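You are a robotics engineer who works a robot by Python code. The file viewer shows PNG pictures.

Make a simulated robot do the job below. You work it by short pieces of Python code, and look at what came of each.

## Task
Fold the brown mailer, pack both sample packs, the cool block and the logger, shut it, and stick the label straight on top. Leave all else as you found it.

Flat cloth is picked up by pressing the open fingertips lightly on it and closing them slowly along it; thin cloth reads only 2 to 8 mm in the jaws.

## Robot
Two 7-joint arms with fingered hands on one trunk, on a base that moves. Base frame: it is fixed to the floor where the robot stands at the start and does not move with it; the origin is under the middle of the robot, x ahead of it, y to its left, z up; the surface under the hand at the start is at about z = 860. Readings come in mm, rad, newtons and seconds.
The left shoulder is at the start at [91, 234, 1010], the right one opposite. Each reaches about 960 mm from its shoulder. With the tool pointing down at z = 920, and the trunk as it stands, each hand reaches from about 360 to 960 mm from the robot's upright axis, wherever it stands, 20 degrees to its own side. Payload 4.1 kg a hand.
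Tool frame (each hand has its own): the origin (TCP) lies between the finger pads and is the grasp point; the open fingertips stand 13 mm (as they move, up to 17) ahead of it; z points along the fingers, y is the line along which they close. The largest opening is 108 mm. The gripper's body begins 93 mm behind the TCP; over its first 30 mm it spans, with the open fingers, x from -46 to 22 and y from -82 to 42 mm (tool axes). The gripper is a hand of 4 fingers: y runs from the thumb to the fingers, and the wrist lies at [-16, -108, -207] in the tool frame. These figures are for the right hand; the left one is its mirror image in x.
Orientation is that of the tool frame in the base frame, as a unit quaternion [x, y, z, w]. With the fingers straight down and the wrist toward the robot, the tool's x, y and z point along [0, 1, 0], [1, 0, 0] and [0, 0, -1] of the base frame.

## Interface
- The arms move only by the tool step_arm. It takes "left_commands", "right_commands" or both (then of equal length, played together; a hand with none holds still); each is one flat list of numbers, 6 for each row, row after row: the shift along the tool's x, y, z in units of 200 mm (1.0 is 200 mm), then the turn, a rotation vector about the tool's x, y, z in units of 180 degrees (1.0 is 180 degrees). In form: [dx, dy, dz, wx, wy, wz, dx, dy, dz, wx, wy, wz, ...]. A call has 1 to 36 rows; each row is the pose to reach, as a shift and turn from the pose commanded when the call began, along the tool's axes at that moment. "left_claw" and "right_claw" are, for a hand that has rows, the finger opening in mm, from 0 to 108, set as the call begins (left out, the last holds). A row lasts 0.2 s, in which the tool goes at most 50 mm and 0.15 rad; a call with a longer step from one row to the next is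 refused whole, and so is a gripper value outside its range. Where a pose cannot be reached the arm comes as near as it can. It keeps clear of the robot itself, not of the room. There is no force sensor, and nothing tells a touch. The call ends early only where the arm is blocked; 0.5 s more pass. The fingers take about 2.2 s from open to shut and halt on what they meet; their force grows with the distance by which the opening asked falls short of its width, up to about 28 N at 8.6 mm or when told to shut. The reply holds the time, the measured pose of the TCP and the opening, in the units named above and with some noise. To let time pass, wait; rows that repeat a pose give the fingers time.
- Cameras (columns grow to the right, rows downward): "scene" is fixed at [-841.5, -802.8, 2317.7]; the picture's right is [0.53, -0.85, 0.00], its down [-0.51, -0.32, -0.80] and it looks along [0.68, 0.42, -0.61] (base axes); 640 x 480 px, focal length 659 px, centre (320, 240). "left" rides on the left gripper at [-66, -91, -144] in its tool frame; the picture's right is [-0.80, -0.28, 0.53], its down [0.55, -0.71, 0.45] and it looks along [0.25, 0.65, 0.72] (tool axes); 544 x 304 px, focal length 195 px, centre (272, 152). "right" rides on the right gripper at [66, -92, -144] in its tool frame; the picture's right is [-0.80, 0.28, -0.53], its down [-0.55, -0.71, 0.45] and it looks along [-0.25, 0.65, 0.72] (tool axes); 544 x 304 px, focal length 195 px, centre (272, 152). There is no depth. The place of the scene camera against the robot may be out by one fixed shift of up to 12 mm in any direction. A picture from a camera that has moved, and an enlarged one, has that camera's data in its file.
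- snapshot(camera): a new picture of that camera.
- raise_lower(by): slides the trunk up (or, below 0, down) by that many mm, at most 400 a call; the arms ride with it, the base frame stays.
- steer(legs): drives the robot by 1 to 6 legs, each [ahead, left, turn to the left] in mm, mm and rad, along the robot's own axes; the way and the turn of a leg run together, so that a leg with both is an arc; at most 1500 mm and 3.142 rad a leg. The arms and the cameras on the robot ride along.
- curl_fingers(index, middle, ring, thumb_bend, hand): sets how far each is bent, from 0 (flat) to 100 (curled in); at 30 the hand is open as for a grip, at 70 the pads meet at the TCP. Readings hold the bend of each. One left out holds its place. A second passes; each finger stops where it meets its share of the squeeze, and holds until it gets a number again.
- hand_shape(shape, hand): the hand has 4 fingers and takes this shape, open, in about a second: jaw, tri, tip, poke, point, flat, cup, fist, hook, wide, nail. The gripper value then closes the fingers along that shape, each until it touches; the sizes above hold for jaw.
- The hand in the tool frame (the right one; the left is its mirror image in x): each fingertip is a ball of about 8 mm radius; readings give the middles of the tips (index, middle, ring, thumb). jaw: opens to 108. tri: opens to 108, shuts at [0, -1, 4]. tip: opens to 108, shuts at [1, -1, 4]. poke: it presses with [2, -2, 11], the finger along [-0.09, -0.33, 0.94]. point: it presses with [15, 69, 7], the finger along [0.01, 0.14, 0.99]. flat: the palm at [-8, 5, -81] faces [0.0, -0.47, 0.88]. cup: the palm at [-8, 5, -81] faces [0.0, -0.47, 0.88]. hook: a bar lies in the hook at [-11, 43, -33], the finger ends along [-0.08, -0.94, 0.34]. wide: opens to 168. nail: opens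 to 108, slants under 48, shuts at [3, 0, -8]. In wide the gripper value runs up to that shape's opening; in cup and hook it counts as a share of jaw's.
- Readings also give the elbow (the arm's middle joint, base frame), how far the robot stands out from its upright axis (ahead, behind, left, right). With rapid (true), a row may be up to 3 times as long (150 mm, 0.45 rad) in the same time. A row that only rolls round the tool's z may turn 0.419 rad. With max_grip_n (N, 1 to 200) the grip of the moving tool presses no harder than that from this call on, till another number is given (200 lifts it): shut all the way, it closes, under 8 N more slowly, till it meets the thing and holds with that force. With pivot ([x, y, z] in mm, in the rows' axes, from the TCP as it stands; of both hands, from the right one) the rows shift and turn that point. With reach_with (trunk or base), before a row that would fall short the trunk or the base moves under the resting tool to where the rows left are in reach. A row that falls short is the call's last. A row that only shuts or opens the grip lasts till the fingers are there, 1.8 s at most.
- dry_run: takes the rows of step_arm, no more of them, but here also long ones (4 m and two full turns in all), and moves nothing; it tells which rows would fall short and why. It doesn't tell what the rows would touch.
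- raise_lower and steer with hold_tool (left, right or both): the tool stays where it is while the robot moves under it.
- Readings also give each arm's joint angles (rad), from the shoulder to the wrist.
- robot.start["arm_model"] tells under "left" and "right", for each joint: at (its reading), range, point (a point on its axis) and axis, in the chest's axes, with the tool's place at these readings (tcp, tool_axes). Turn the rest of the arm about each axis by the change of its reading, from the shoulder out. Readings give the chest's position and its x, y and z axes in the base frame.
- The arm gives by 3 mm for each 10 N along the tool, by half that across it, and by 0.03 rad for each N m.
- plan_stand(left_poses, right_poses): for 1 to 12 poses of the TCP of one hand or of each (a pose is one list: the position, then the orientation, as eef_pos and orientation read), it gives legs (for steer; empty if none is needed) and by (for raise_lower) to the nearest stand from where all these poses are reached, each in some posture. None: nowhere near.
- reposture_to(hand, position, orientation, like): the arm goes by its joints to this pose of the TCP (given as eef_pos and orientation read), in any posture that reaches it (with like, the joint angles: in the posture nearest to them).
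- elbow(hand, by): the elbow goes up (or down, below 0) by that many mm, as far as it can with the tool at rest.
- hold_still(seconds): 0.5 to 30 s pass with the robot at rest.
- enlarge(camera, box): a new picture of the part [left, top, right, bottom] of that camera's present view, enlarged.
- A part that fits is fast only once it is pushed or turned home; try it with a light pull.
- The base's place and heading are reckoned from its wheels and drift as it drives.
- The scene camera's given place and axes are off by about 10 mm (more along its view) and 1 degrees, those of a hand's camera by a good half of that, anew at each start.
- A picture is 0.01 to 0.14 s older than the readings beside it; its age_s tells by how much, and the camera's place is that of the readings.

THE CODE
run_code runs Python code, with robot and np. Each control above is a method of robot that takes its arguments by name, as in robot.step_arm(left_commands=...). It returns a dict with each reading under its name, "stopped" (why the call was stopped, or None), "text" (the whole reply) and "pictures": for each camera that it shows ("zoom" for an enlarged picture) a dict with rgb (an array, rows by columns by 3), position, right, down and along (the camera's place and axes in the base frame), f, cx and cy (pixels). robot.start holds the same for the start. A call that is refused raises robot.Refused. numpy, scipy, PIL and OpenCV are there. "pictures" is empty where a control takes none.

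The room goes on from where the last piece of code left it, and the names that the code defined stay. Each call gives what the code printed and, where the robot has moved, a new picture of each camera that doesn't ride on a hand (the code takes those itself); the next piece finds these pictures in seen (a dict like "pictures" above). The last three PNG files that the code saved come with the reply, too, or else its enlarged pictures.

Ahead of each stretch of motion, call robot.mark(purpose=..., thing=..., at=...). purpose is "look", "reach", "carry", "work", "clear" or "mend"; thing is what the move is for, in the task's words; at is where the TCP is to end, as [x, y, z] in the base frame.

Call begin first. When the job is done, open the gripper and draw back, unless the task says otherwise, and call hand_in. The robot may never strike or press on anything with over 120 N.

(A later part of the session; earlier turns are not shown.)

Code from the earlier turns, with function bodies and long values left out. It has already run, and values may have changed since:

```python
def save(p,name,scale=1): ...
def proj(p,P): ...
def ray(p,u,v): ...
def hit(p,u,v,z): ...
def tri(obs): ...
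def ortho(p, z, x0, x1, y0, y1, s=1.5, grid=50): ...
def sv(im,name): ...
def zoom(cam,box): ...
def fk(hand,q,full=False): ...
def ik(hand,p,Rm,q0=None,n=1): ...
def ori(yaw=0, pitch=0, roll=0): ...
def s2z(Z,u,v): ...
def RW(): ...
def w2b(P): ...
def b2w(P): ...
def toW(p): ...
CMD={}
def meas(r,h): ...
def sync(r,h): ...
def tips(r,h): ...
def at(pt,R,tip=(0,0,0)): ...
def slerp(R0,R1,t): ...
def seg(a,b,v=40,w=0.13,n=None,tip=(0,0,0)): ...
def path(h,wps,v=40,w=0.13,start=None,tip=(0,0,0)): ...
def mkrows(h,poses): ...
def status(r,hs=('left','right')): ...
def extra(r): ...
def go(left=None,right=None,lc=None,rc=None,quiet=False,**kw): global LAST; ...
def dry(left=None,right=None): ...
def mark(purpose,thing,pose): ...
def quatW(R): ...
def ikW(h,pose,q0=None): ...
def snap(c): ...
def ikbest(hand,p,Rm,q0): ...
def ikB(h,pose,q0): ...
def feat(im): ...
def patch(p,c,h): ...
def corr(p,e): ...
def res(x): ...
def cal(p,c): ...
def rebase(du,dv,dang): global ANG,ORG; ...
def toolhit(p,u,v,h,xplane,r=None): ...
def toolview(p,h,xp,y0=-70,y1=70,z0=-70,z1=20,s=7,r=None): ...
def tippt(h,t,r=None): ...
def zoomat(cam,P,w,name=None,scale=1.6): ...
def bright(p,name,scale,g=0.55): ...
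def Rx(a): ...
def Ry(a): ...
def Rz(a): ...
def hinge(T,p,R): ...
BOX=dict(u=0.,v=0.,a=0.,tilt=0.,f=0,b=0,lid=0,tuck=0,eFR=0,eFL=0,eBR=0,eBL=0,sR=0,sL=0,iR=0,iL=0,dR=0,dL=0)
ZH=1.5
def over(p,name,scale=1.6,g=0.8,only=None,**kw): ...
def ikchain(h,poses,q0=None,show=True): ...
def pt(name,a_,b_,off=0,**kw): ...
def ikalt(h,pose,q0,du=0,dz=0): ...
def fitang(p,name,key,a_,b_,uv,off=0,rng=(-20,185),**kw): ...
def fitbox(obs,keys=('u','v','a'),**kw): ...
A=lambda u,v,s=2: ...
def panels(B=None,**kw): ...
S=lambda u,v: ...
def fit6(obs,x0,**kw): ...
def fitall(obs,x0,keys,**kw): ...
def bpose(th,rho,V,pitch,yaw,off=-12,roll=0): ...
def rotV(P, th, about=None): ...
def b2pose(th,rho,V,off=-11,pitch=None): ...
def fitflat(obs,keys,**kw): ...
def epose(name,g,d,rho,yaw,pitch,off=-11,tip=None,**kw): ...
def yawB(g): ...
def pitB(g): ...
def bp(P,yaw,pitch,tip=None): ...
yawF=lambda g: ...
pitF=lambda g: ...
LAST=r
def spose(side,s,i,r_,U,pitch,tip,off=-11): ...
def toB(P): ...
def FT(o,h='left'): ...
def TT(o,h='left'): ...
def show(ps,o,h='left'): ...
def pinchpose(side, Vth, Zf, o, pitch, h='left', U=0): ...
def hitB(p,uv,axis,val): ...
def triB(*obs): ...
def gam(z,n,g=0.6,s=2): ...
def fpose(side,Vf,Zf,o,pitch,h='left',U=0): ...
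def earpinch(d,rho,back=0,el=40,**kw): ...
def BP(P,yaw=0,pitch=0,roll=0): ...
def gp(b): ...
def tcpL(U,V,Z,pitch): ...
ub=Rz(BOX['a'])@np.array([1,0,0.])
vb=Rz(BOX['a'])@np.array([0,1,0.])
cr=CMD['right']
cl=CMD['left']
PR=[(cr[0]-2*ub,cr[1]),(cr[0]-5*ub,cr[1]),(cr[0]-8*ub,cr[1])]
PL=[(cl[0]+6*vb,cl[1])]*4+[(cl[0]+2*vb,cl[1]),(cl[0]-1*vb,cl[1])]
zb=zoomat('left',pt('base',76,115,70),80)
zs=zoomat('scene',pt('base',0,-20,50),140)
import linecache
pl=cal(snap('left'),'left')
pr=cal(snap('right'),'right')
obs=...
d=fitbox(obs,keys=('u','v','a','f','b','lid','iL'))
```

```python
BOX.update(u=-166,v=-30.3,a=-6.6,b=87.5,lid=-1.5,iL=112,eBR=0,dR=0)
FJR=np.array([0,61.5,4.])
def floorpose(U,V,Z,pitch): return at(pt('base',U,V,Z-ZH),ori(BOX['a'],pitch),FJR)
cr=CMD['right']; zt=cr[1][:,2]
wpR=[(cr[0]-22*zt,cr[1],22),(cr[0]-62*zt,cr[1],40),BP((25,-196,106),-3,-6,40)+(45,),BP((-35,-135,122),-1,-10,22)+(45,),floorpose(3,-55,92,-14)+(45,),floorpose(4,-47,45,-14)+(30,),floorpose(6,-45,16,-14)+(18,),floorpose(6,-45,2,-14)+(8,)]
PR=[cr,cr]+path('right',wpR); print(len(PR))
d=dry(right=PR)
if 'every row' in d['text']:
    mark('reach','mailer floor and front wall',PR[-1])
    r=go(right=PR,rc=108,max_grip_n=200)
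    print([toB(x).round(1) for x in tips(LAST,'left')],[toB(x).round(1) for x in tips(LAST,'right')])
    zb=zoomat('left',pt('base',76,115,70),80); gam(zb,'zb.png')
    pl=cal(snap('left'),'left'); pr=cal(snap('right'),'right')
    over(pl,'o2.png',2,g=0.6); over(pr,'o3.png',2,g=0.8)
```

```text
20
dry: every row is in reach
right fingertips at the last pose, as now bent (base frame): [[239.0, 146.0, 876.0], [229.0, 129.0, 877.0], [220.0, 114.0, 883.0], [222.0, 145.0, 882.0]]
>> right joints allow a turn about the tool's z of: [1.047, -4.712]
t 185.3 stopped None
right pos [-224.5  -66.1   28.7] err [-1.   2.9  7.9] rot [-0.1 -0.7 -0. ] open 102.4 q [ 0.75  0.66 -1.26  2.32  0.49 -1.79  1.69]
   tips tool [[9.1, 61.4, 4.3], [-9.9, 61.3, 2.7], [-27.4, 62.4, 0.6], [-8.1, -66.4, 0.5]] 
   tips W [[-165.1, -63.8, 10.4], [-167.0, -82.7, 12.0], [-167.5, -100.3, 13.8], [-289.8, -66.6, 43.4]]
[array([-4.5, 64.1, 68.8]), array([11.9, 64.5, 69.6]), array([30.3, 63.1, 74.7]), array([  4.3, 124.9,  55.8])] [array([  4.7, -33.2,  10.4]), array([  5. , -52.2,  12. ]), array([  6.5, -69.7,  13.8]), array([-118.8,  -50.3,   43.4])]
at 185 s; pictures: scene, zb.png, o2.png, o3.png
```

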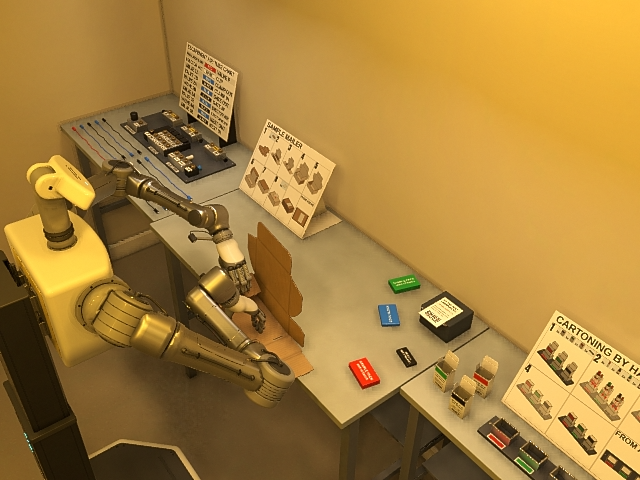

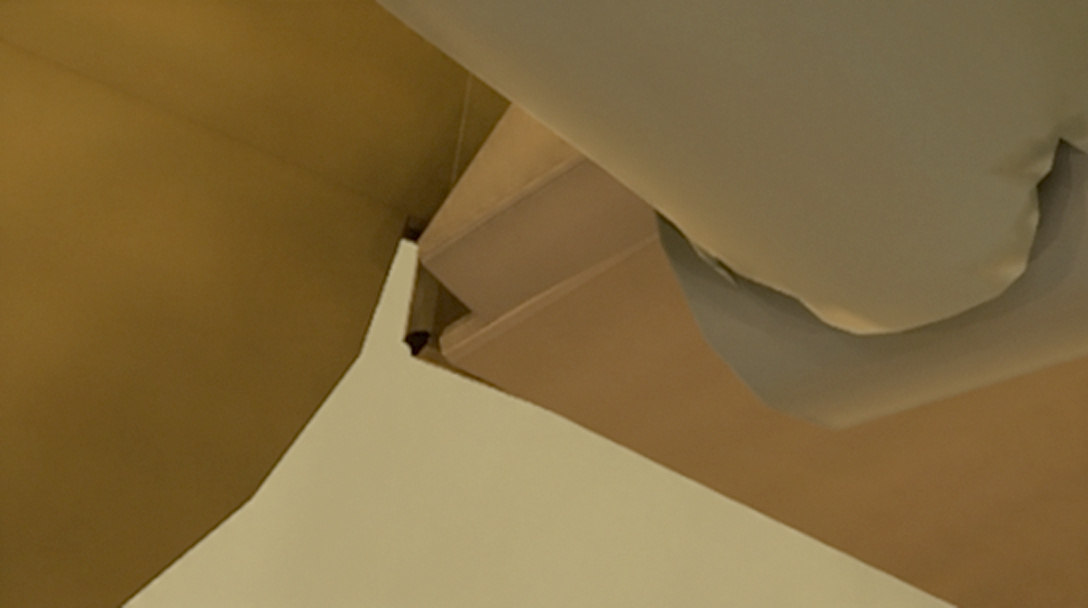

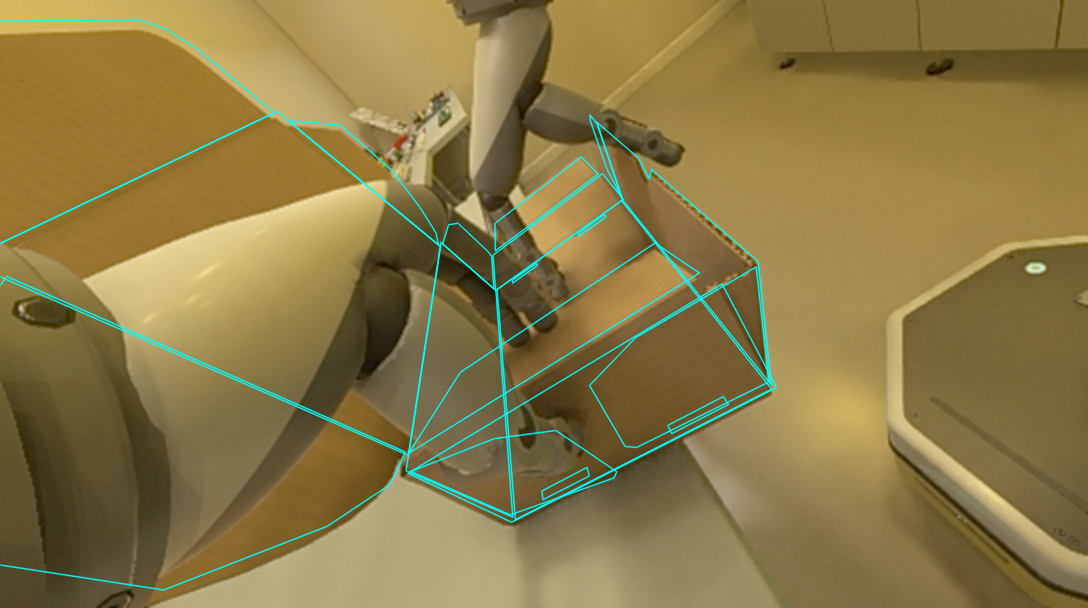

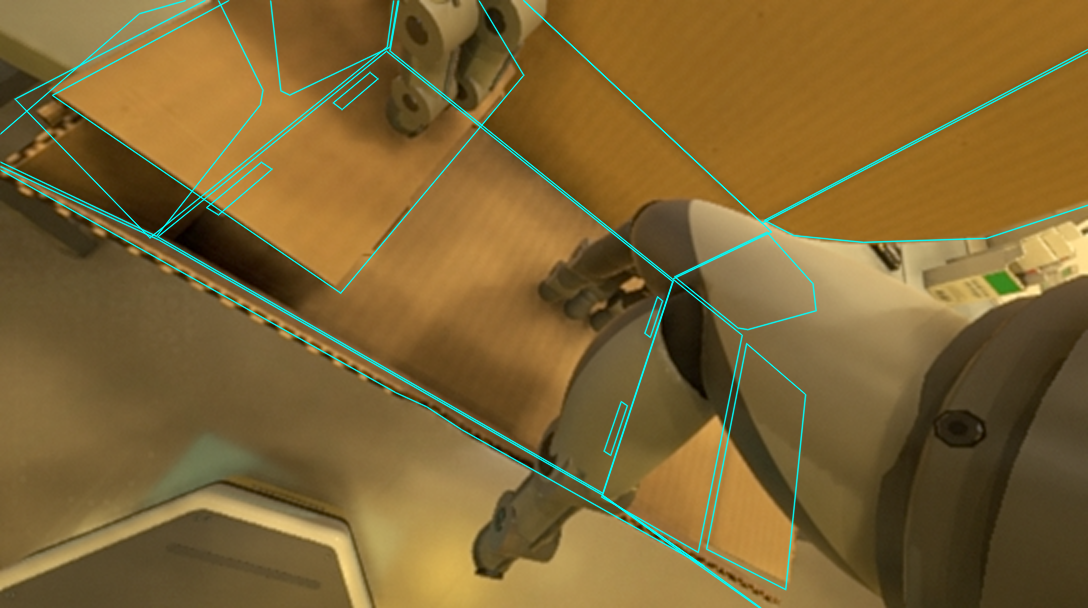

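```python
ub=Rz(BOX['a'])@np.array([1,0,0.]); vb=Rz(BOX['a'])@np.array([0,1,0.])
mark('work','mailer front wall',CMD['right'])
r=robot.curl_fingers(thumb_bend=51,hand='right'); LAST=r; extra(r); status(r)
cl=CMD['left']
PL=[(cl[0]-3*vb+[0,0,4],cl[1]),(cl[0]-4.5*vb+[0,0,10],cl[1]),(cl[0]-4.5*vb+[0,0,14],cl[1])]
mark('work','mailer left side wall',PL[-1])
r=go(left=PL,lc=48)
print([toB(x).round(1) for x in tips(LAST,'left')],[toB(x).round(1) for x in tips(LAST,'right')])
zb=zoomat('left',pt('base',76,115,70),80); gam(zb,'zb.png')
za=zoomat('right',pt('base',-76,113,78),110); gam(za,'za.png')
pl=cal(snap('left'),'left'); over(pl,'o2.png',2,g=0.6,f=90)
```

```text
t 186.2 stopped None
left pos [-152.    66.6   65.2] err [ 1.   1.1 10.2] rot [-1.5 -0.2  0.3] open 49.6 q [ 0.96  0.94 -1.18  2.    1.74 -0.71 -0.69]
   tips tool [[-7.7, 33.5, 4.3], [8.7, 33.5, 3.6], [27.2, 36.3, -0.8], [2.0, -28.6, 2.9]] 
   tips W [[-163.0, 33.9, 68.8], [-146.7, 32.4, 69.5], [-128.5, 28.9, 74.6], [-147.3, 93.4, 55.7]]
right pos [-224.8  -65.2   29.4] err [-1.2  3.8  8.6] rot [-0.1 -1.2  0.1] open 103.4 q [ 0.75  0.66 -1.26  2.32  0.48 -1.79  1.69]
   tips tool [[9.1, 61.4, 4.3], [-10.1, 61.3, 3.2], [-27.4, 62.4, 0.6], [-6.9, -55.5, 1.3]] 
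   tips W [[-165.2, -62.8, 11.6], [-167.2, -81.9, 12.7], [-167.6, -99.3, 14.9], [-279.6, -65.8, 40.5]]
>> left joints allow a turn about the tool's z of: [2.967, -2.967]
t 187.3 stopped None
left pos [-151.3   63.7   69. ] err [ 2.2  2.7 -0. ] rot [-0.5  0.   0. ] open 47.3 q [ 0.98  0.94 -1.19  2.02  1.72 -0.72 -0.64]
   tips tool [[-7.5, 31.9, 4.9], [10.0, 32.7, 3.4], [27.1, 33.5, 0.0], [3.7, -31.8, 2.6]] 
   tips W [[-162.1, 32.5, 71.1], [-144.8, 30.2, 72.8], [-127.8, 28.4, 76.2], [-144.4, 93.7, 59.6]]
[array([-3.4, 62.8, 71.1]), array([14.1, 62.5, 72.8]), array([31.2, 62.7, 76.2]), array([  7.2, 125.6,  59.6])] [array([  9.2, -32.9,   9.7]), array([  6.9, -51.7,  12. ]), array([ 10.9, -69.4,  13.2]), array([-95. , -46.7,  34.8])]
at 188 s; pictures: scene, zb.png, za.png, o2.png
```

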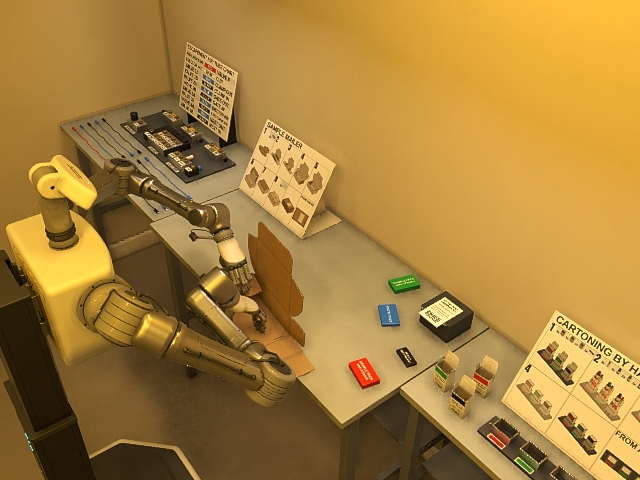

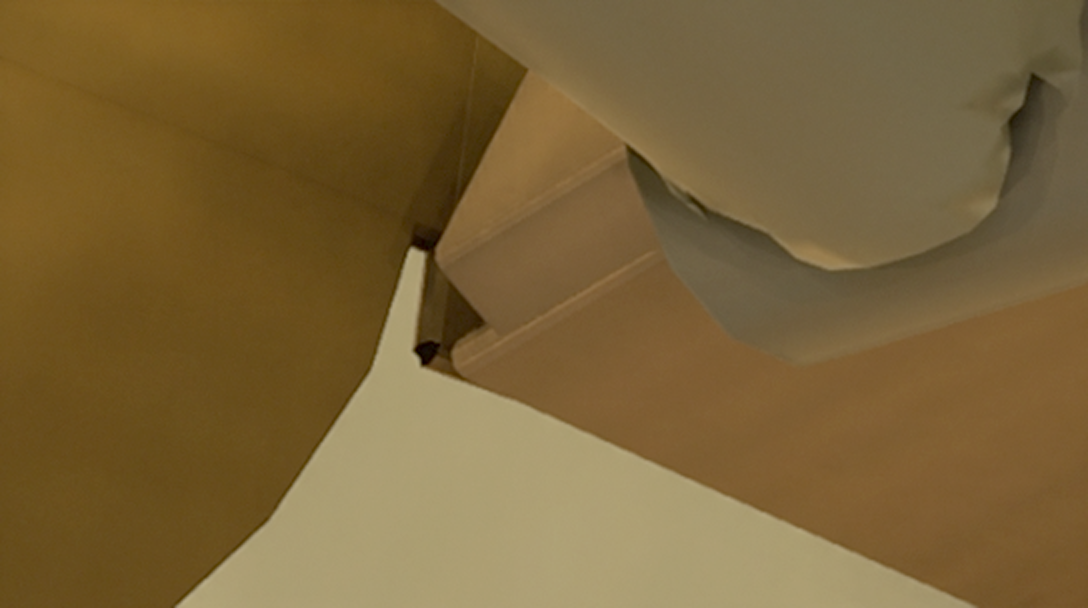

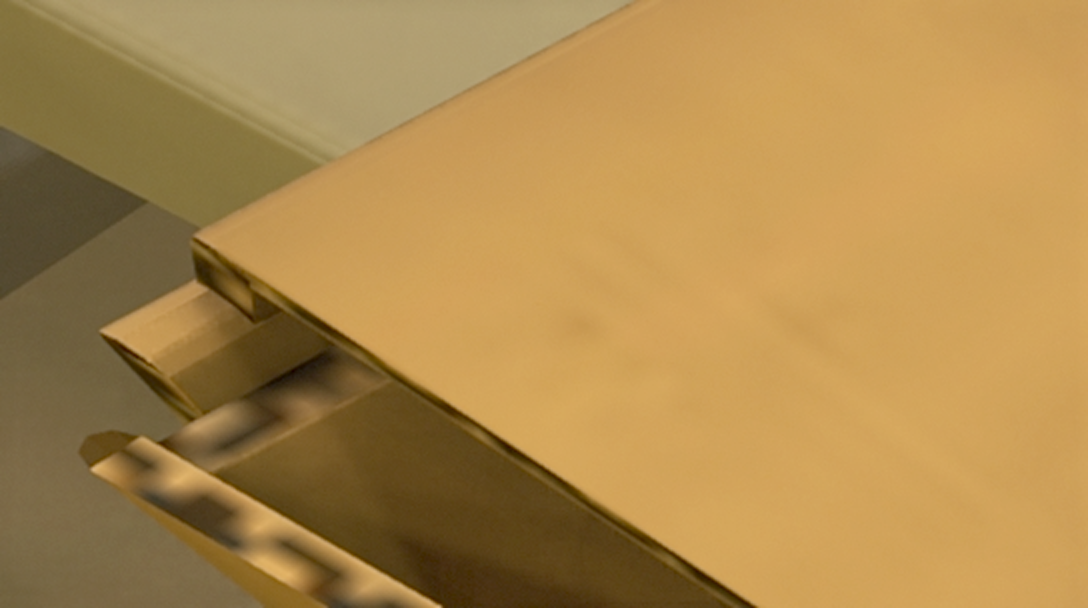

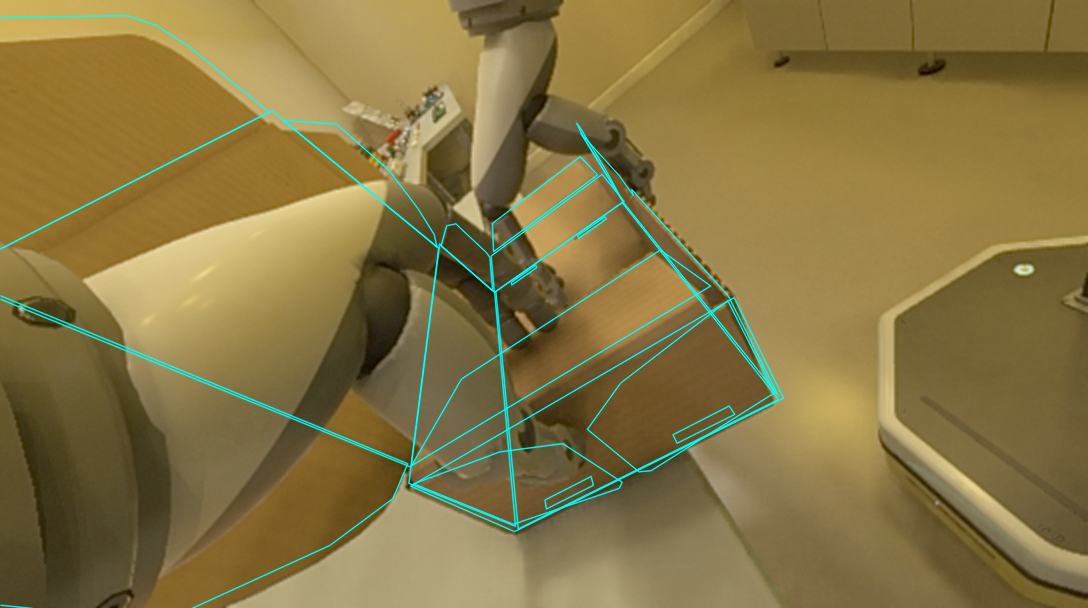

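```python
za=zoomat('right',pt('base',-76,113,78),110); gam(za,'za.png')
zb=zoomat('left',pt('base',76,115,70),80); gam(zb,'zb.png')
zc=zoomat('left',pt('base',-76,113,78),70); gam(zc,'zc.png')
```

```text
at 188 s; pictures: za.png, zb.png, zc.png
```

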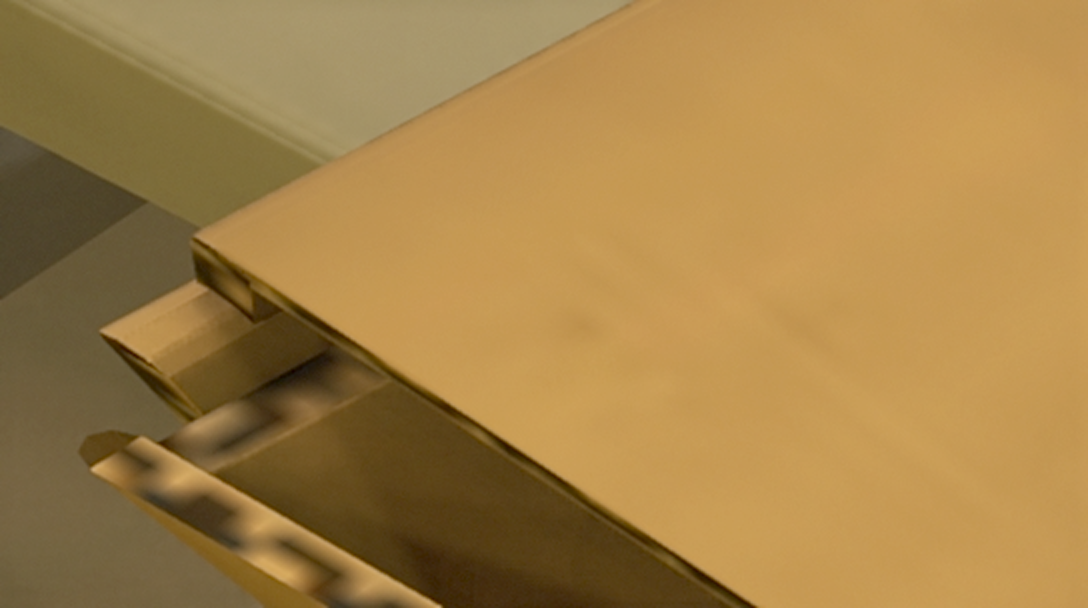

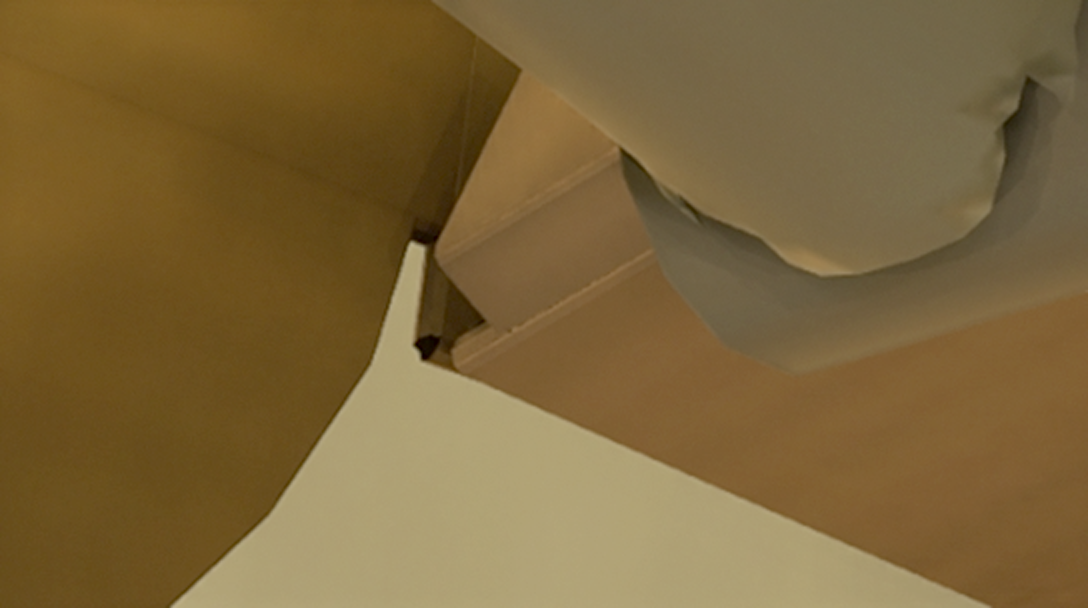

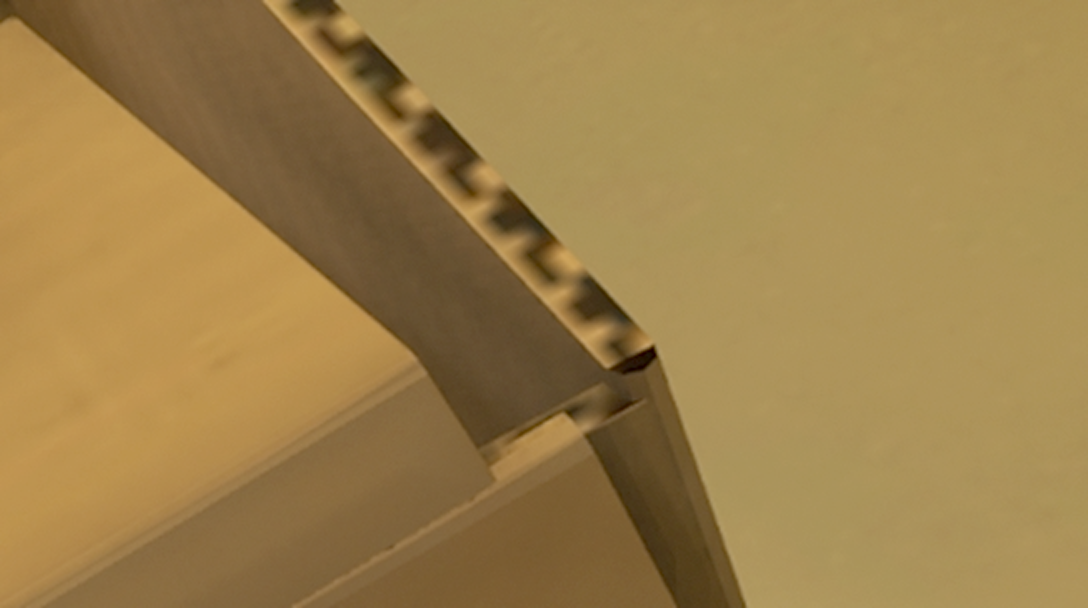

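```python
r=robot.hold_still(seconds=0.5); LAST=r; status(r); print(r['right_bend'])
print([toB(x).round(1) for x in tips(LAST,'left')],[toB(x).round(1) for x in tips(LAST,'right')])
z=zoomat('left',pt('base',-70,-45,60),70); gam(z,'z1.png')
z=zoomat('right',pt('base',-85,-45,55),120); gam(z,'z2.png')
```

```text
t 188.3 stopped None
left pos [-151.4   64.1   69.4] err [2.2 3.1 0.4] rot [-0.4  0.   0. ] open 47.0 q [ 0.98  0.94 -1.19  2.02  1.72 -0.72 -0.64]
   tips tool [[-7.5, 31.9, 4.9], [8.9, 33.2, 4.2], [27.1, 32.8, -0.7], [2.9, -30.7, 3.4]] 
   tips W [[-162.2, 32.9, 71.4], [-146.0, 30.1, 72.4], [-127.7, 29.6, 77.1], [-145.4, 92.9, 59.5]]
right pos [-220.4  -65.8   27. ] err [3.2 3.1 6.2] rot [-0.3 -1.6 -0.2] open 84.3 q [ 0.75  0.66 -1.27  2.32  0.47 -1.79  1.7 ]
   tips tool [[9.1, 61.4, 4.3], [-9.8, 58.7, 2.6], [-27.4, 62.4, 0.6], [-2.9, -37.1, -0.2]] 
   tips W [[-160.7, -63.8, 9.7], [-165.1, -82.3, 11.9], [-163.2, -100.3, 13.1], [-256.7, -64.4, 35.1]]
[31.0, 32.0, 30.0, 48.0]
[array([-3.5, 63.2, 71.4]), array([12.9, 62.3, 72.4]), array([31.1, 63.9, 77.1]), array([  6.3, 124.8,  59.5])] [array([  9.2, -32.7,   9.7]), array([  6.8, -51.6,  11.9]), array([ 10.8, -69.2,  13.1]), array([-86.1, -44.3,  35.1])]
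at 188 s; pictures: scene, z1.png, z2.png
```

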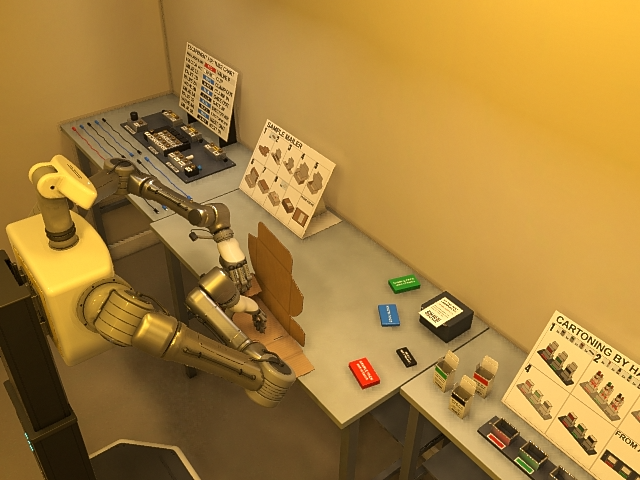

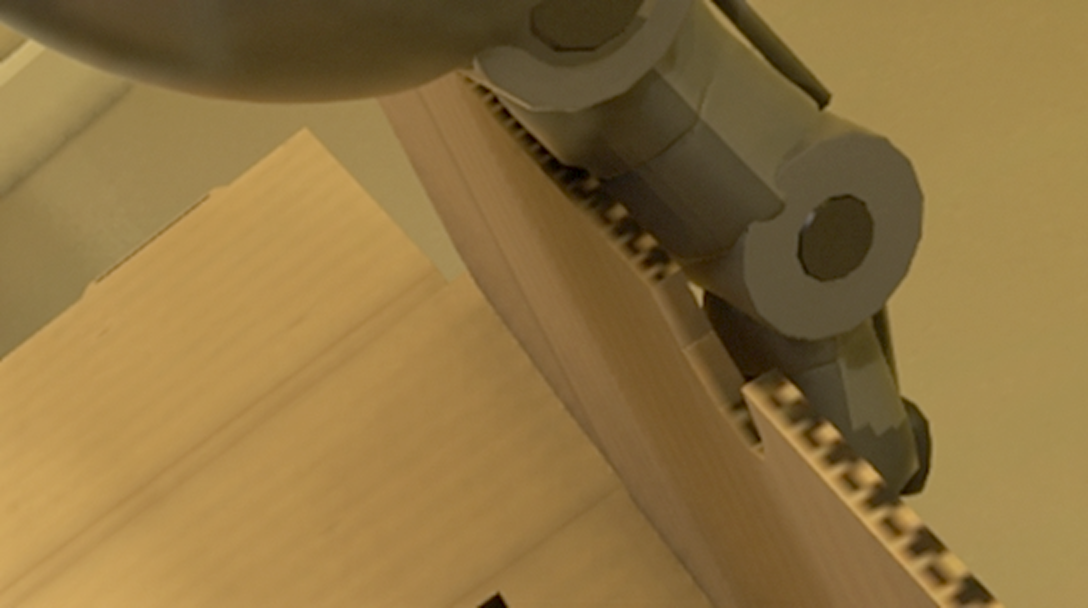

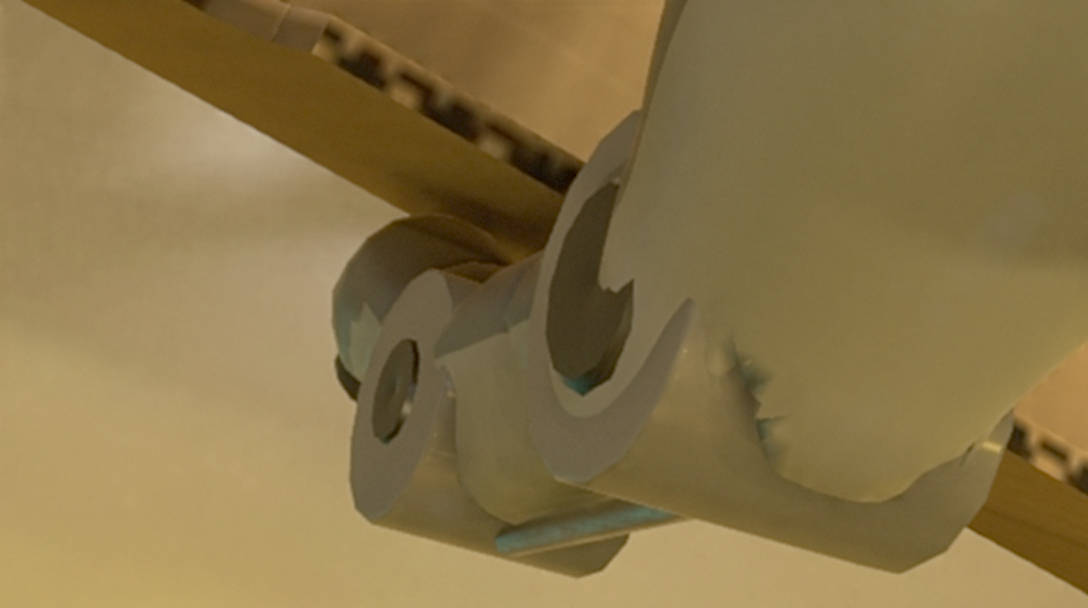

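```python
mark('work','mailer front wall',CMD['right'])
r=robot.curl_fingers(thumb_bend=54,hand='right'); LAST=r; extra(r); status(r,['right']); print(r['right_bend'])
zb=zoomat('left',pt('base',76,115,70),80); gam(zb,'zb.png')
za=zoomat('right',pt('base',-76,113,78),110); gam(za,'za.png')
zc=zoomat('left',pt('base',-76,113,78),70); gam(zc,'zc.png')
```

```text
t 189.7 stopped None
right pos [-220.9  -66.6   28.4] err [2.7 2.4 7.6] rot [-0.3 -1.5 -0.2] open 76.4 q [ 0.75  0.66 -1.27  2.32  0.47 -1.79  1.7 ]
   tips tool [[9.1, 61.4, 4.3], [-10.1, 59.4, 2.5], [-27.4, 62.4, 0.6], [-2.1, -29.8, 2.4]] 
   tips W [[-161.2, -64.5, 10.9], [-165.0, -83.4, 13.1], [-163.7, -101.0, 14.4], [-250.5, -65.1, 32.5]]
[31.0, 31.0, 30.0, 52.0]
at 190 s; pictures: scene, zb.png, za.png, zc.png
```

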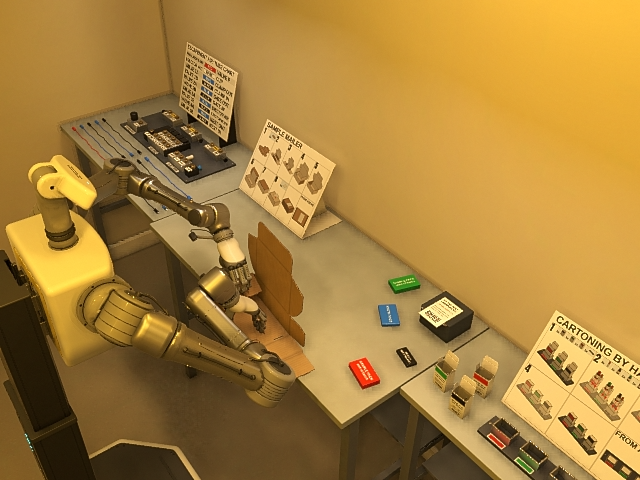

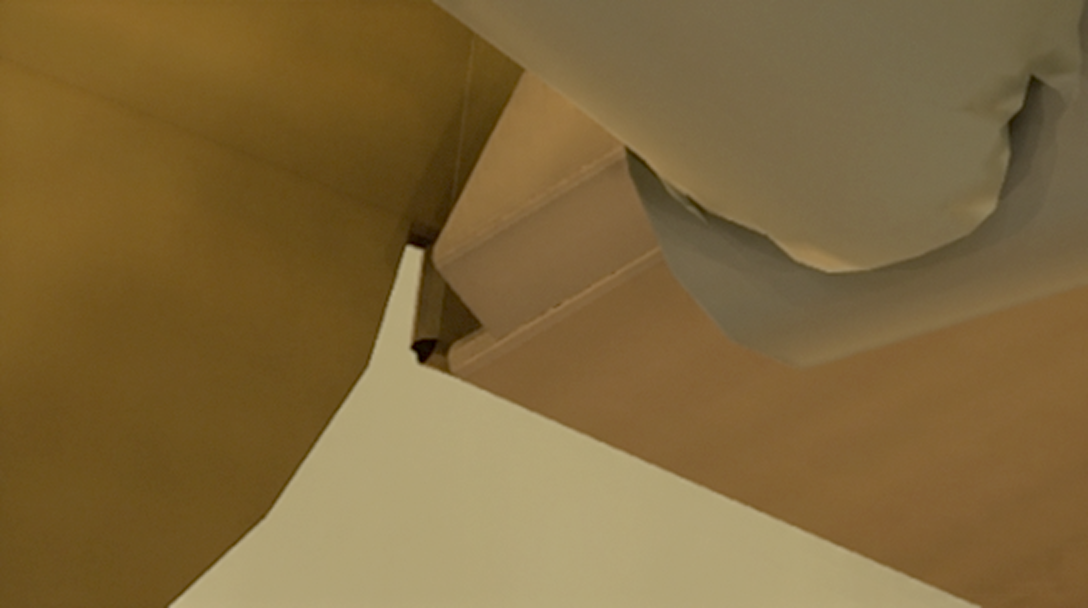

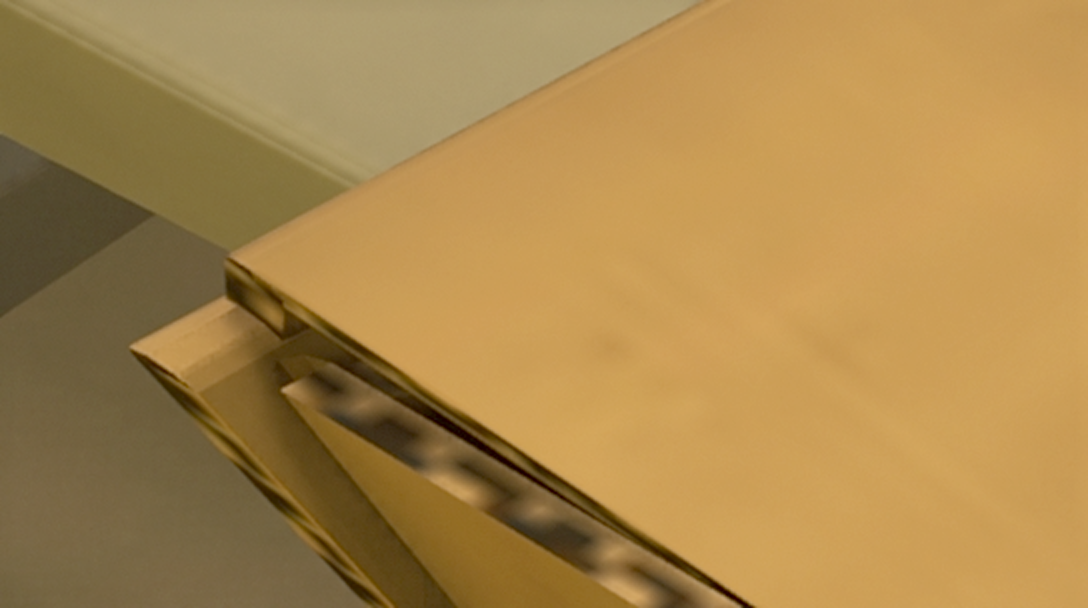

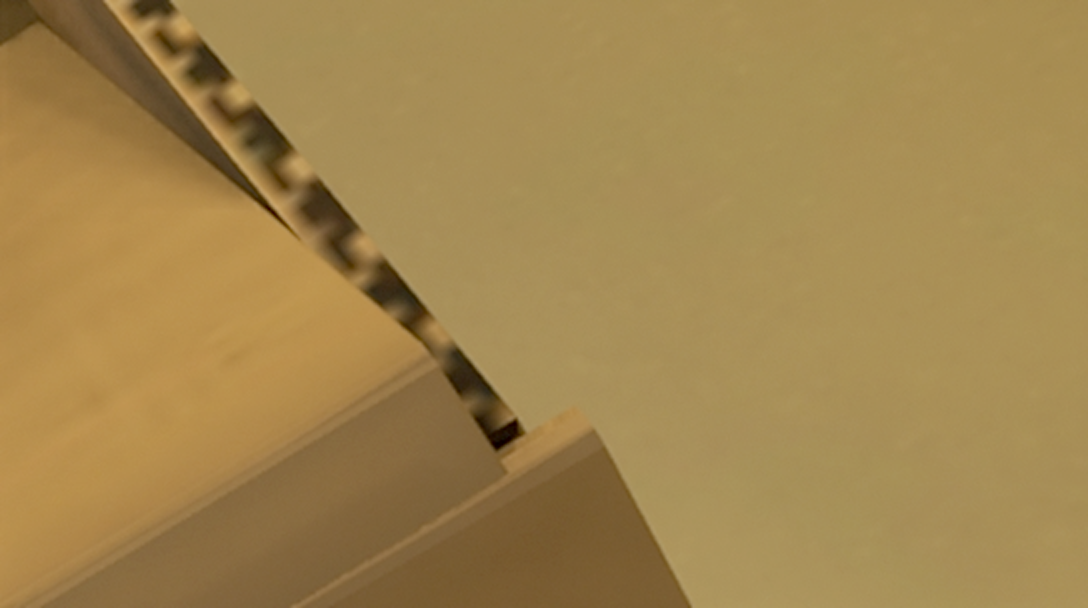

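```python
cl=CMD['left']
PL=[(cl[0]+[0,0,-dz]+dv*vb,cl[1]) for dz,dv in((6,0),(12,0),(18,0),(24,0.5),(29,1),(33,1.5))]
mark('work','mailer left inner wall',PL[-1])
r=go(left=PL)
print([toB(x).round(1) for x in tips(LAST,'left')],[toB(x).round(1) for x in tips(LAST,'right')])
zb=zoomat('left',pt('base',76,115,70),80); gam(zb,'zb.png')
za=zoomat('right',pt('base',-76,113,78),110); gam(za,'za.png')
pr=cal(snap('right'),'right'); over(pr,'o3.png',2,g=0.8,f=91,iL=135)
```

```text
>> left joints allow a turn about the tool's z of: [3.142, -1.92]
t 191.3 stopped None
left pos [-151.6   62.1   38.9] err [ 1.7 -0.4  2.9] rot [-0.3 -0.1  0.2] open 48.6 q [ 0.94  0.91 -1.21  1.97  1.7  -0.7  -0.69]
   tips tool [[-7.8, 33.6, 3.6], [9.8, 33.2, 4.4], [26.9, 28.5, 0.4], [3.0, -31.7, 2.9]] 
   tips W [[-162.8, 29.5, 42.5], [-145.2, 27.9, 41.7], [-127.7, 31.6, 44.6], [-145.5, 92.0, 29.3]]
[array([-3.7, 59.8, 42.5]), array([13.9, 60.2, 41.7]), array([30.9, 65.9, 44.6]), array([  6.3, 123.9,  29.3])] [array([  8.5, -33.5,  11. ]), array([  6.9, -52.7,  13.2]), array([ 10.2, -70. ,  14.4]), array([-79.4, -44.4,  32.3])]
at 191 s; pictures: scene, zb.png, za.png, o3.png
```

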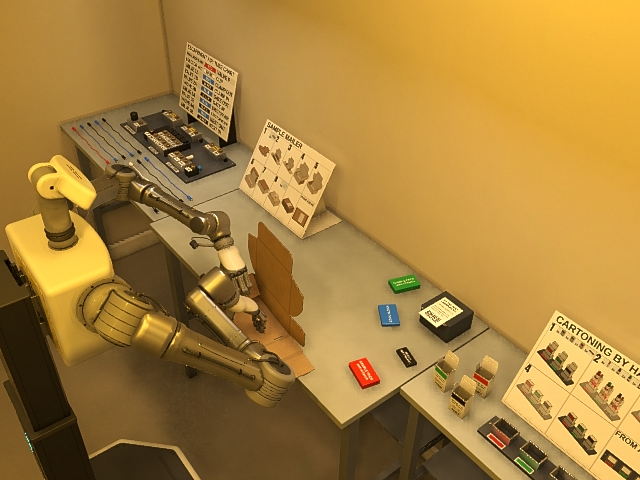

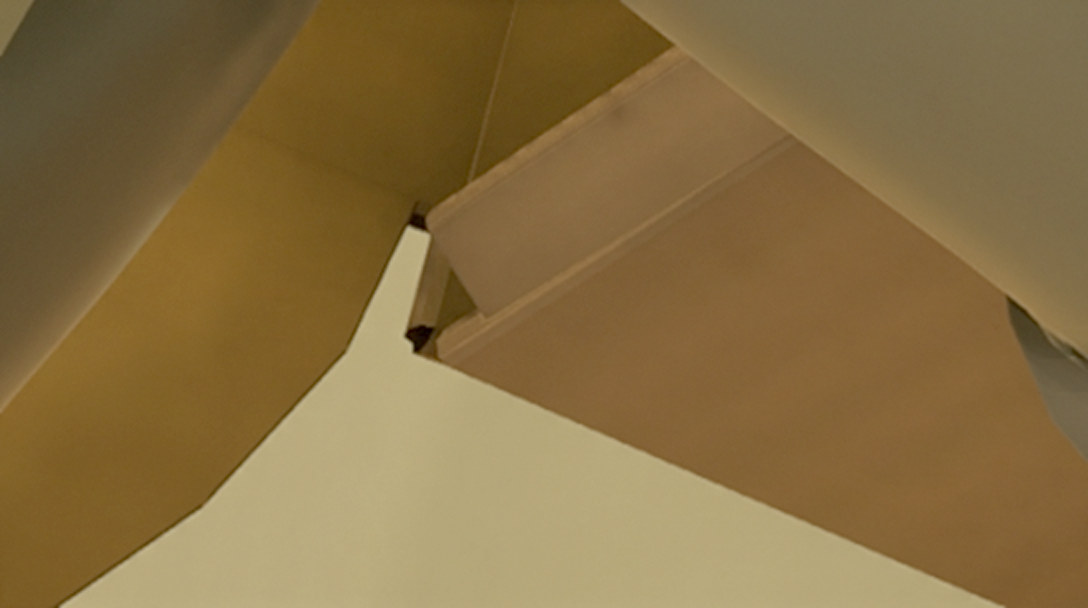

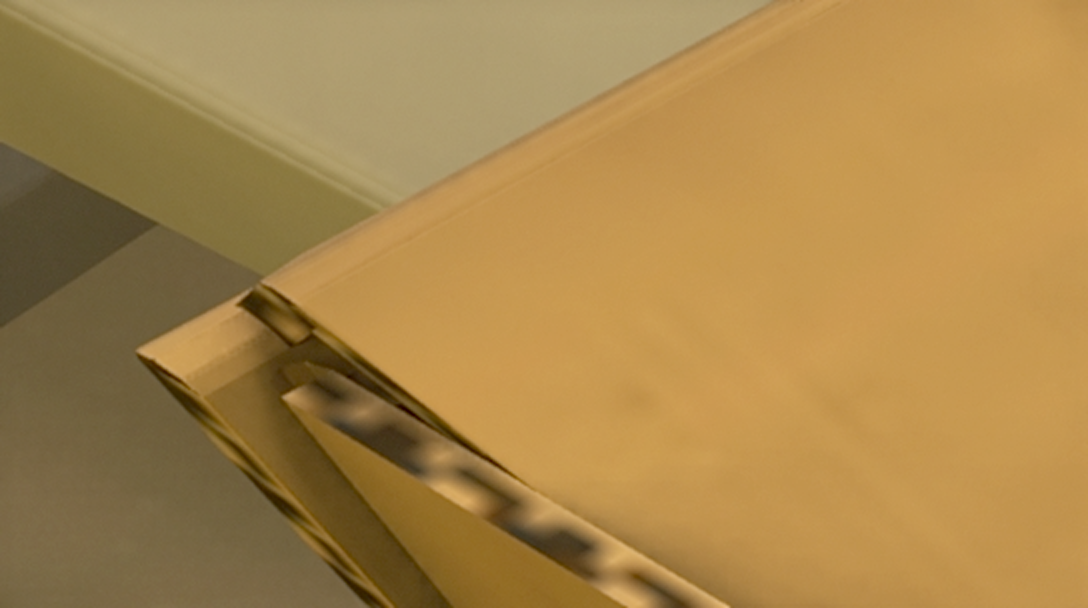

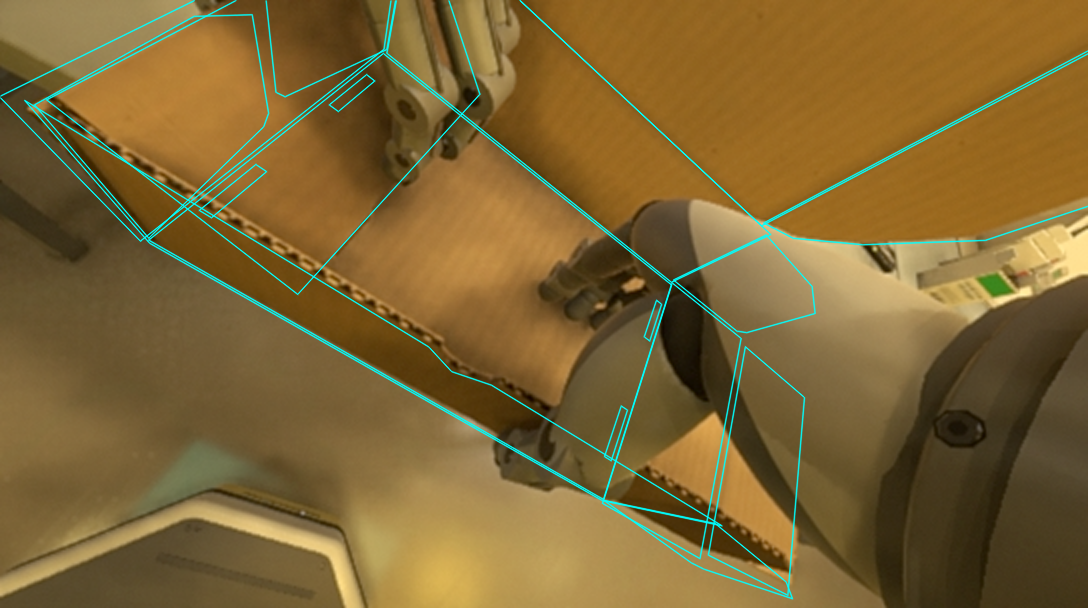

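```python
print(toB(CMD['left'][0]))
PL=[tcpL(3,V,Z,p) for V,Z,p in((96,34,10),(100,31.5,7),(104,29.5,4),(108,28,2),(111,27,0),(111.5,26,0),(111.5,24,0),(111.5,21,0),(111.5,21,0))]
d=dry(left=PL)
if 'every row' in d['text']:
    mark('work','mailer left inner wall',PL[-1])
    r=go(left=PL,lc=0,max_grip_n=200)
    print([toB(x).round(1) for x in tips(LAST,'left')],[toB(x).round(1) for x in tips(LAST,'right')])
    zb=zoomat('left',pt('base',76,115,70),80); gam(zb,'zb.png')
    za=zoomat('right',pt('base',-76,113,78),110); gam(za,'za.png')
    pr=cal(snap('right'),'right'); gam(pr,'o3.png',0.7)
```

```text
[ 1.91023456 93.63130177 36.        ]
dry: every row is in reach
left fingertips at the last pose, as now bent (base frame): [[330.0, 227.0, 878.0], [346.0, 220.0, 878.0], [363.0, 216.0, 882.0], [369.0, 282.0, 879.0]]
>> left joints allow a turn about the tool's z of: [2.793, -1.92]
t 193.7 stopped None
left pos [-147.9   82.7   27.7] err [2.3 2.6 6.7] rot [-0.5 -0.1 -0. ] open 18.7 q [ 1.04  0.9  -1.32  1.98  1.53 -0.8  -0.51]
   tips tool [[-9.3, 13.5, 2.4], [8.6, 14.2, 1.8], [26.8, 16.1, -2.0], [-1.6, -9.3, 1.2]] 
   tips W [[-158.7, 70.3, 25.4], [-141.0, 67.6, 26.0], [-123.1, 63.6, 29.9], [-148.4, 92.1, 26.4]]
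[array([ -4.3, 100.8,  25.4]), array([ 13.6, 100.1,  26. ]), array([31.8, 98.2, 29.9]), array([  3.4, 123.6,  26.4])] [array([  8.7, -34. ,  11.1]), array([  8.3, -54.2,  12.1]), array([ 10.4, -70.4,  14.7]), array([-79.3, -44.8,  32.1])]
at 194 s; pictures: scene, zb.png, za.png, o3.png
```

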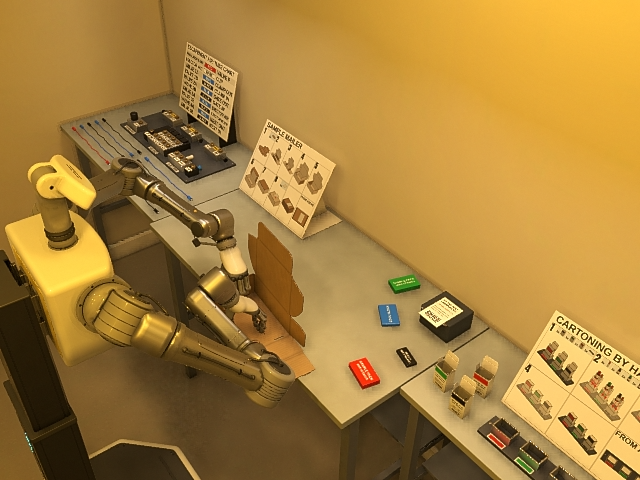

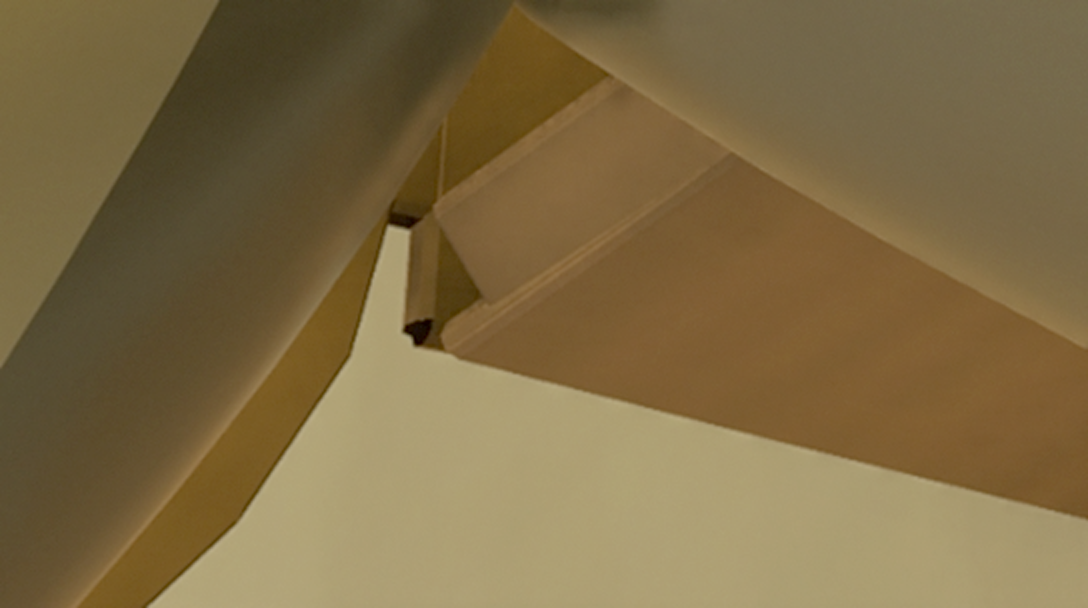

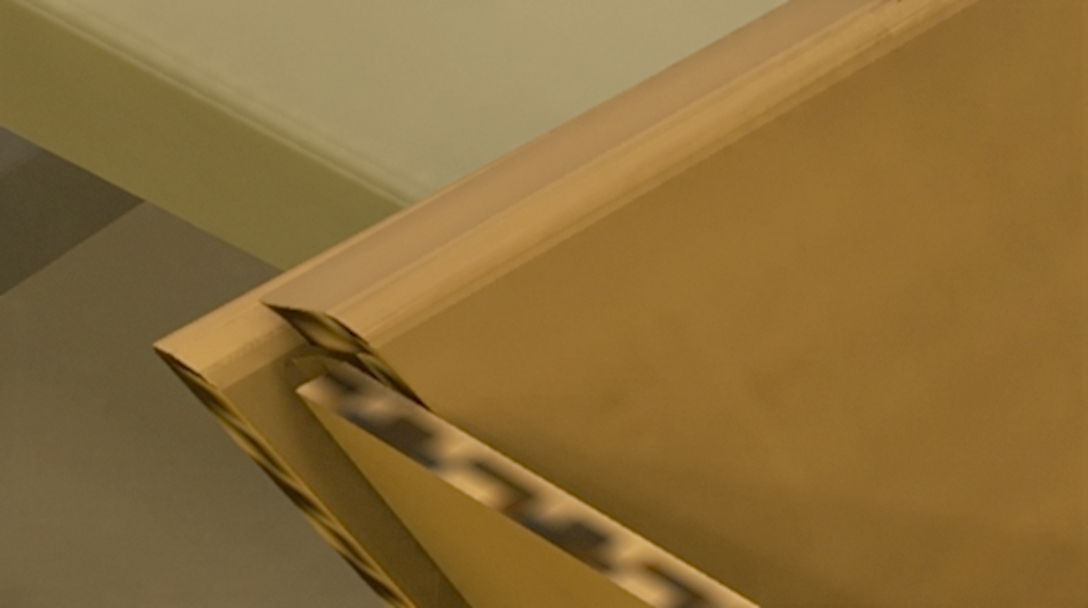

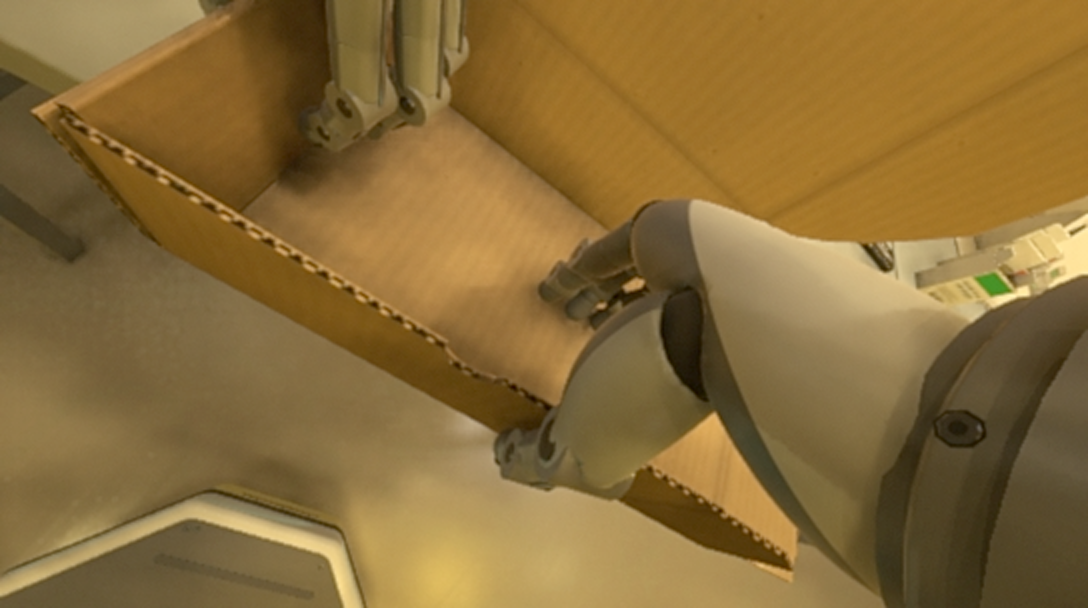

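```python
print(LAST['text'][-700:]); print([k for k in LAST.keys()])
z=zoomat('right',pt('base',-35,108,8),90); gam(z,'z1.png',0.5)
z=zoomat('left',pt('base',-76,113,78),70); gam(z,'z2.png')
S0=snap('scene'); z=zoomat('scene',pt('base',30,105,40),60); gam(z,'z3.png',0.6,1.6)
```

```text
right_eef_pos: [235.9, 139.5, 888.3]
right_orientation: [0.845, 0.523, -0.058, -0.089]
right_gripper_width: 76.3
right_shape: fingers
right_bend: [31.0, 31.0, 30.0, 53.0]
right_fingertips: [[9.1, 61.4, 4.3], [-11.1, 60.9, 3.5], [-27.4, 62.4, 0.6], [-2.1, -29.0, 2.4]]
right_joint angles: [0.749, 0.661, -1.272, 2.316, 0.468, -1.791, 1.696]
right_elbow: [7.0, -139.2, 1056.5]
left joints allow a turn about the tool's z of: [2.793, -1.92]
trunk travel left (down, up): [-780.0, 160.0]
robot x, y, heading: [-167.8, 373.4, -0.361]
stands out: [604.0, 289.0, 536.0, 482.0]
chest position: [-163.6, 371.5, 1271.8]
chest axes: [[0.9354, -0.3535, -0.0013], [0.3535, 0.9354, -0.0012], [0.0016, 0.0007, 1.0]]
['stopped', 'text', 'time', 'left_eef_pos', 'left_orientation', 'left_gripper_width', 'left_shape', 'left_bend', 'left_fingertips', 'left_joint angles', 'left_elbow', 'right_eef_pos', 'right_orientation', 'right_gripper_width', 'right_shape', 'right_bend', 'right_fingertips', 'right_joint angles', 'right_elbow', "left joints allow a turn about the tool's z of", 'trunk travel left (down, up)', 'robot x, y, heading', 'stands out', 'chest position', 'chest axes', 'pictures']
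at 194 s; pictures: z1.png, z2.png, z3.png
```

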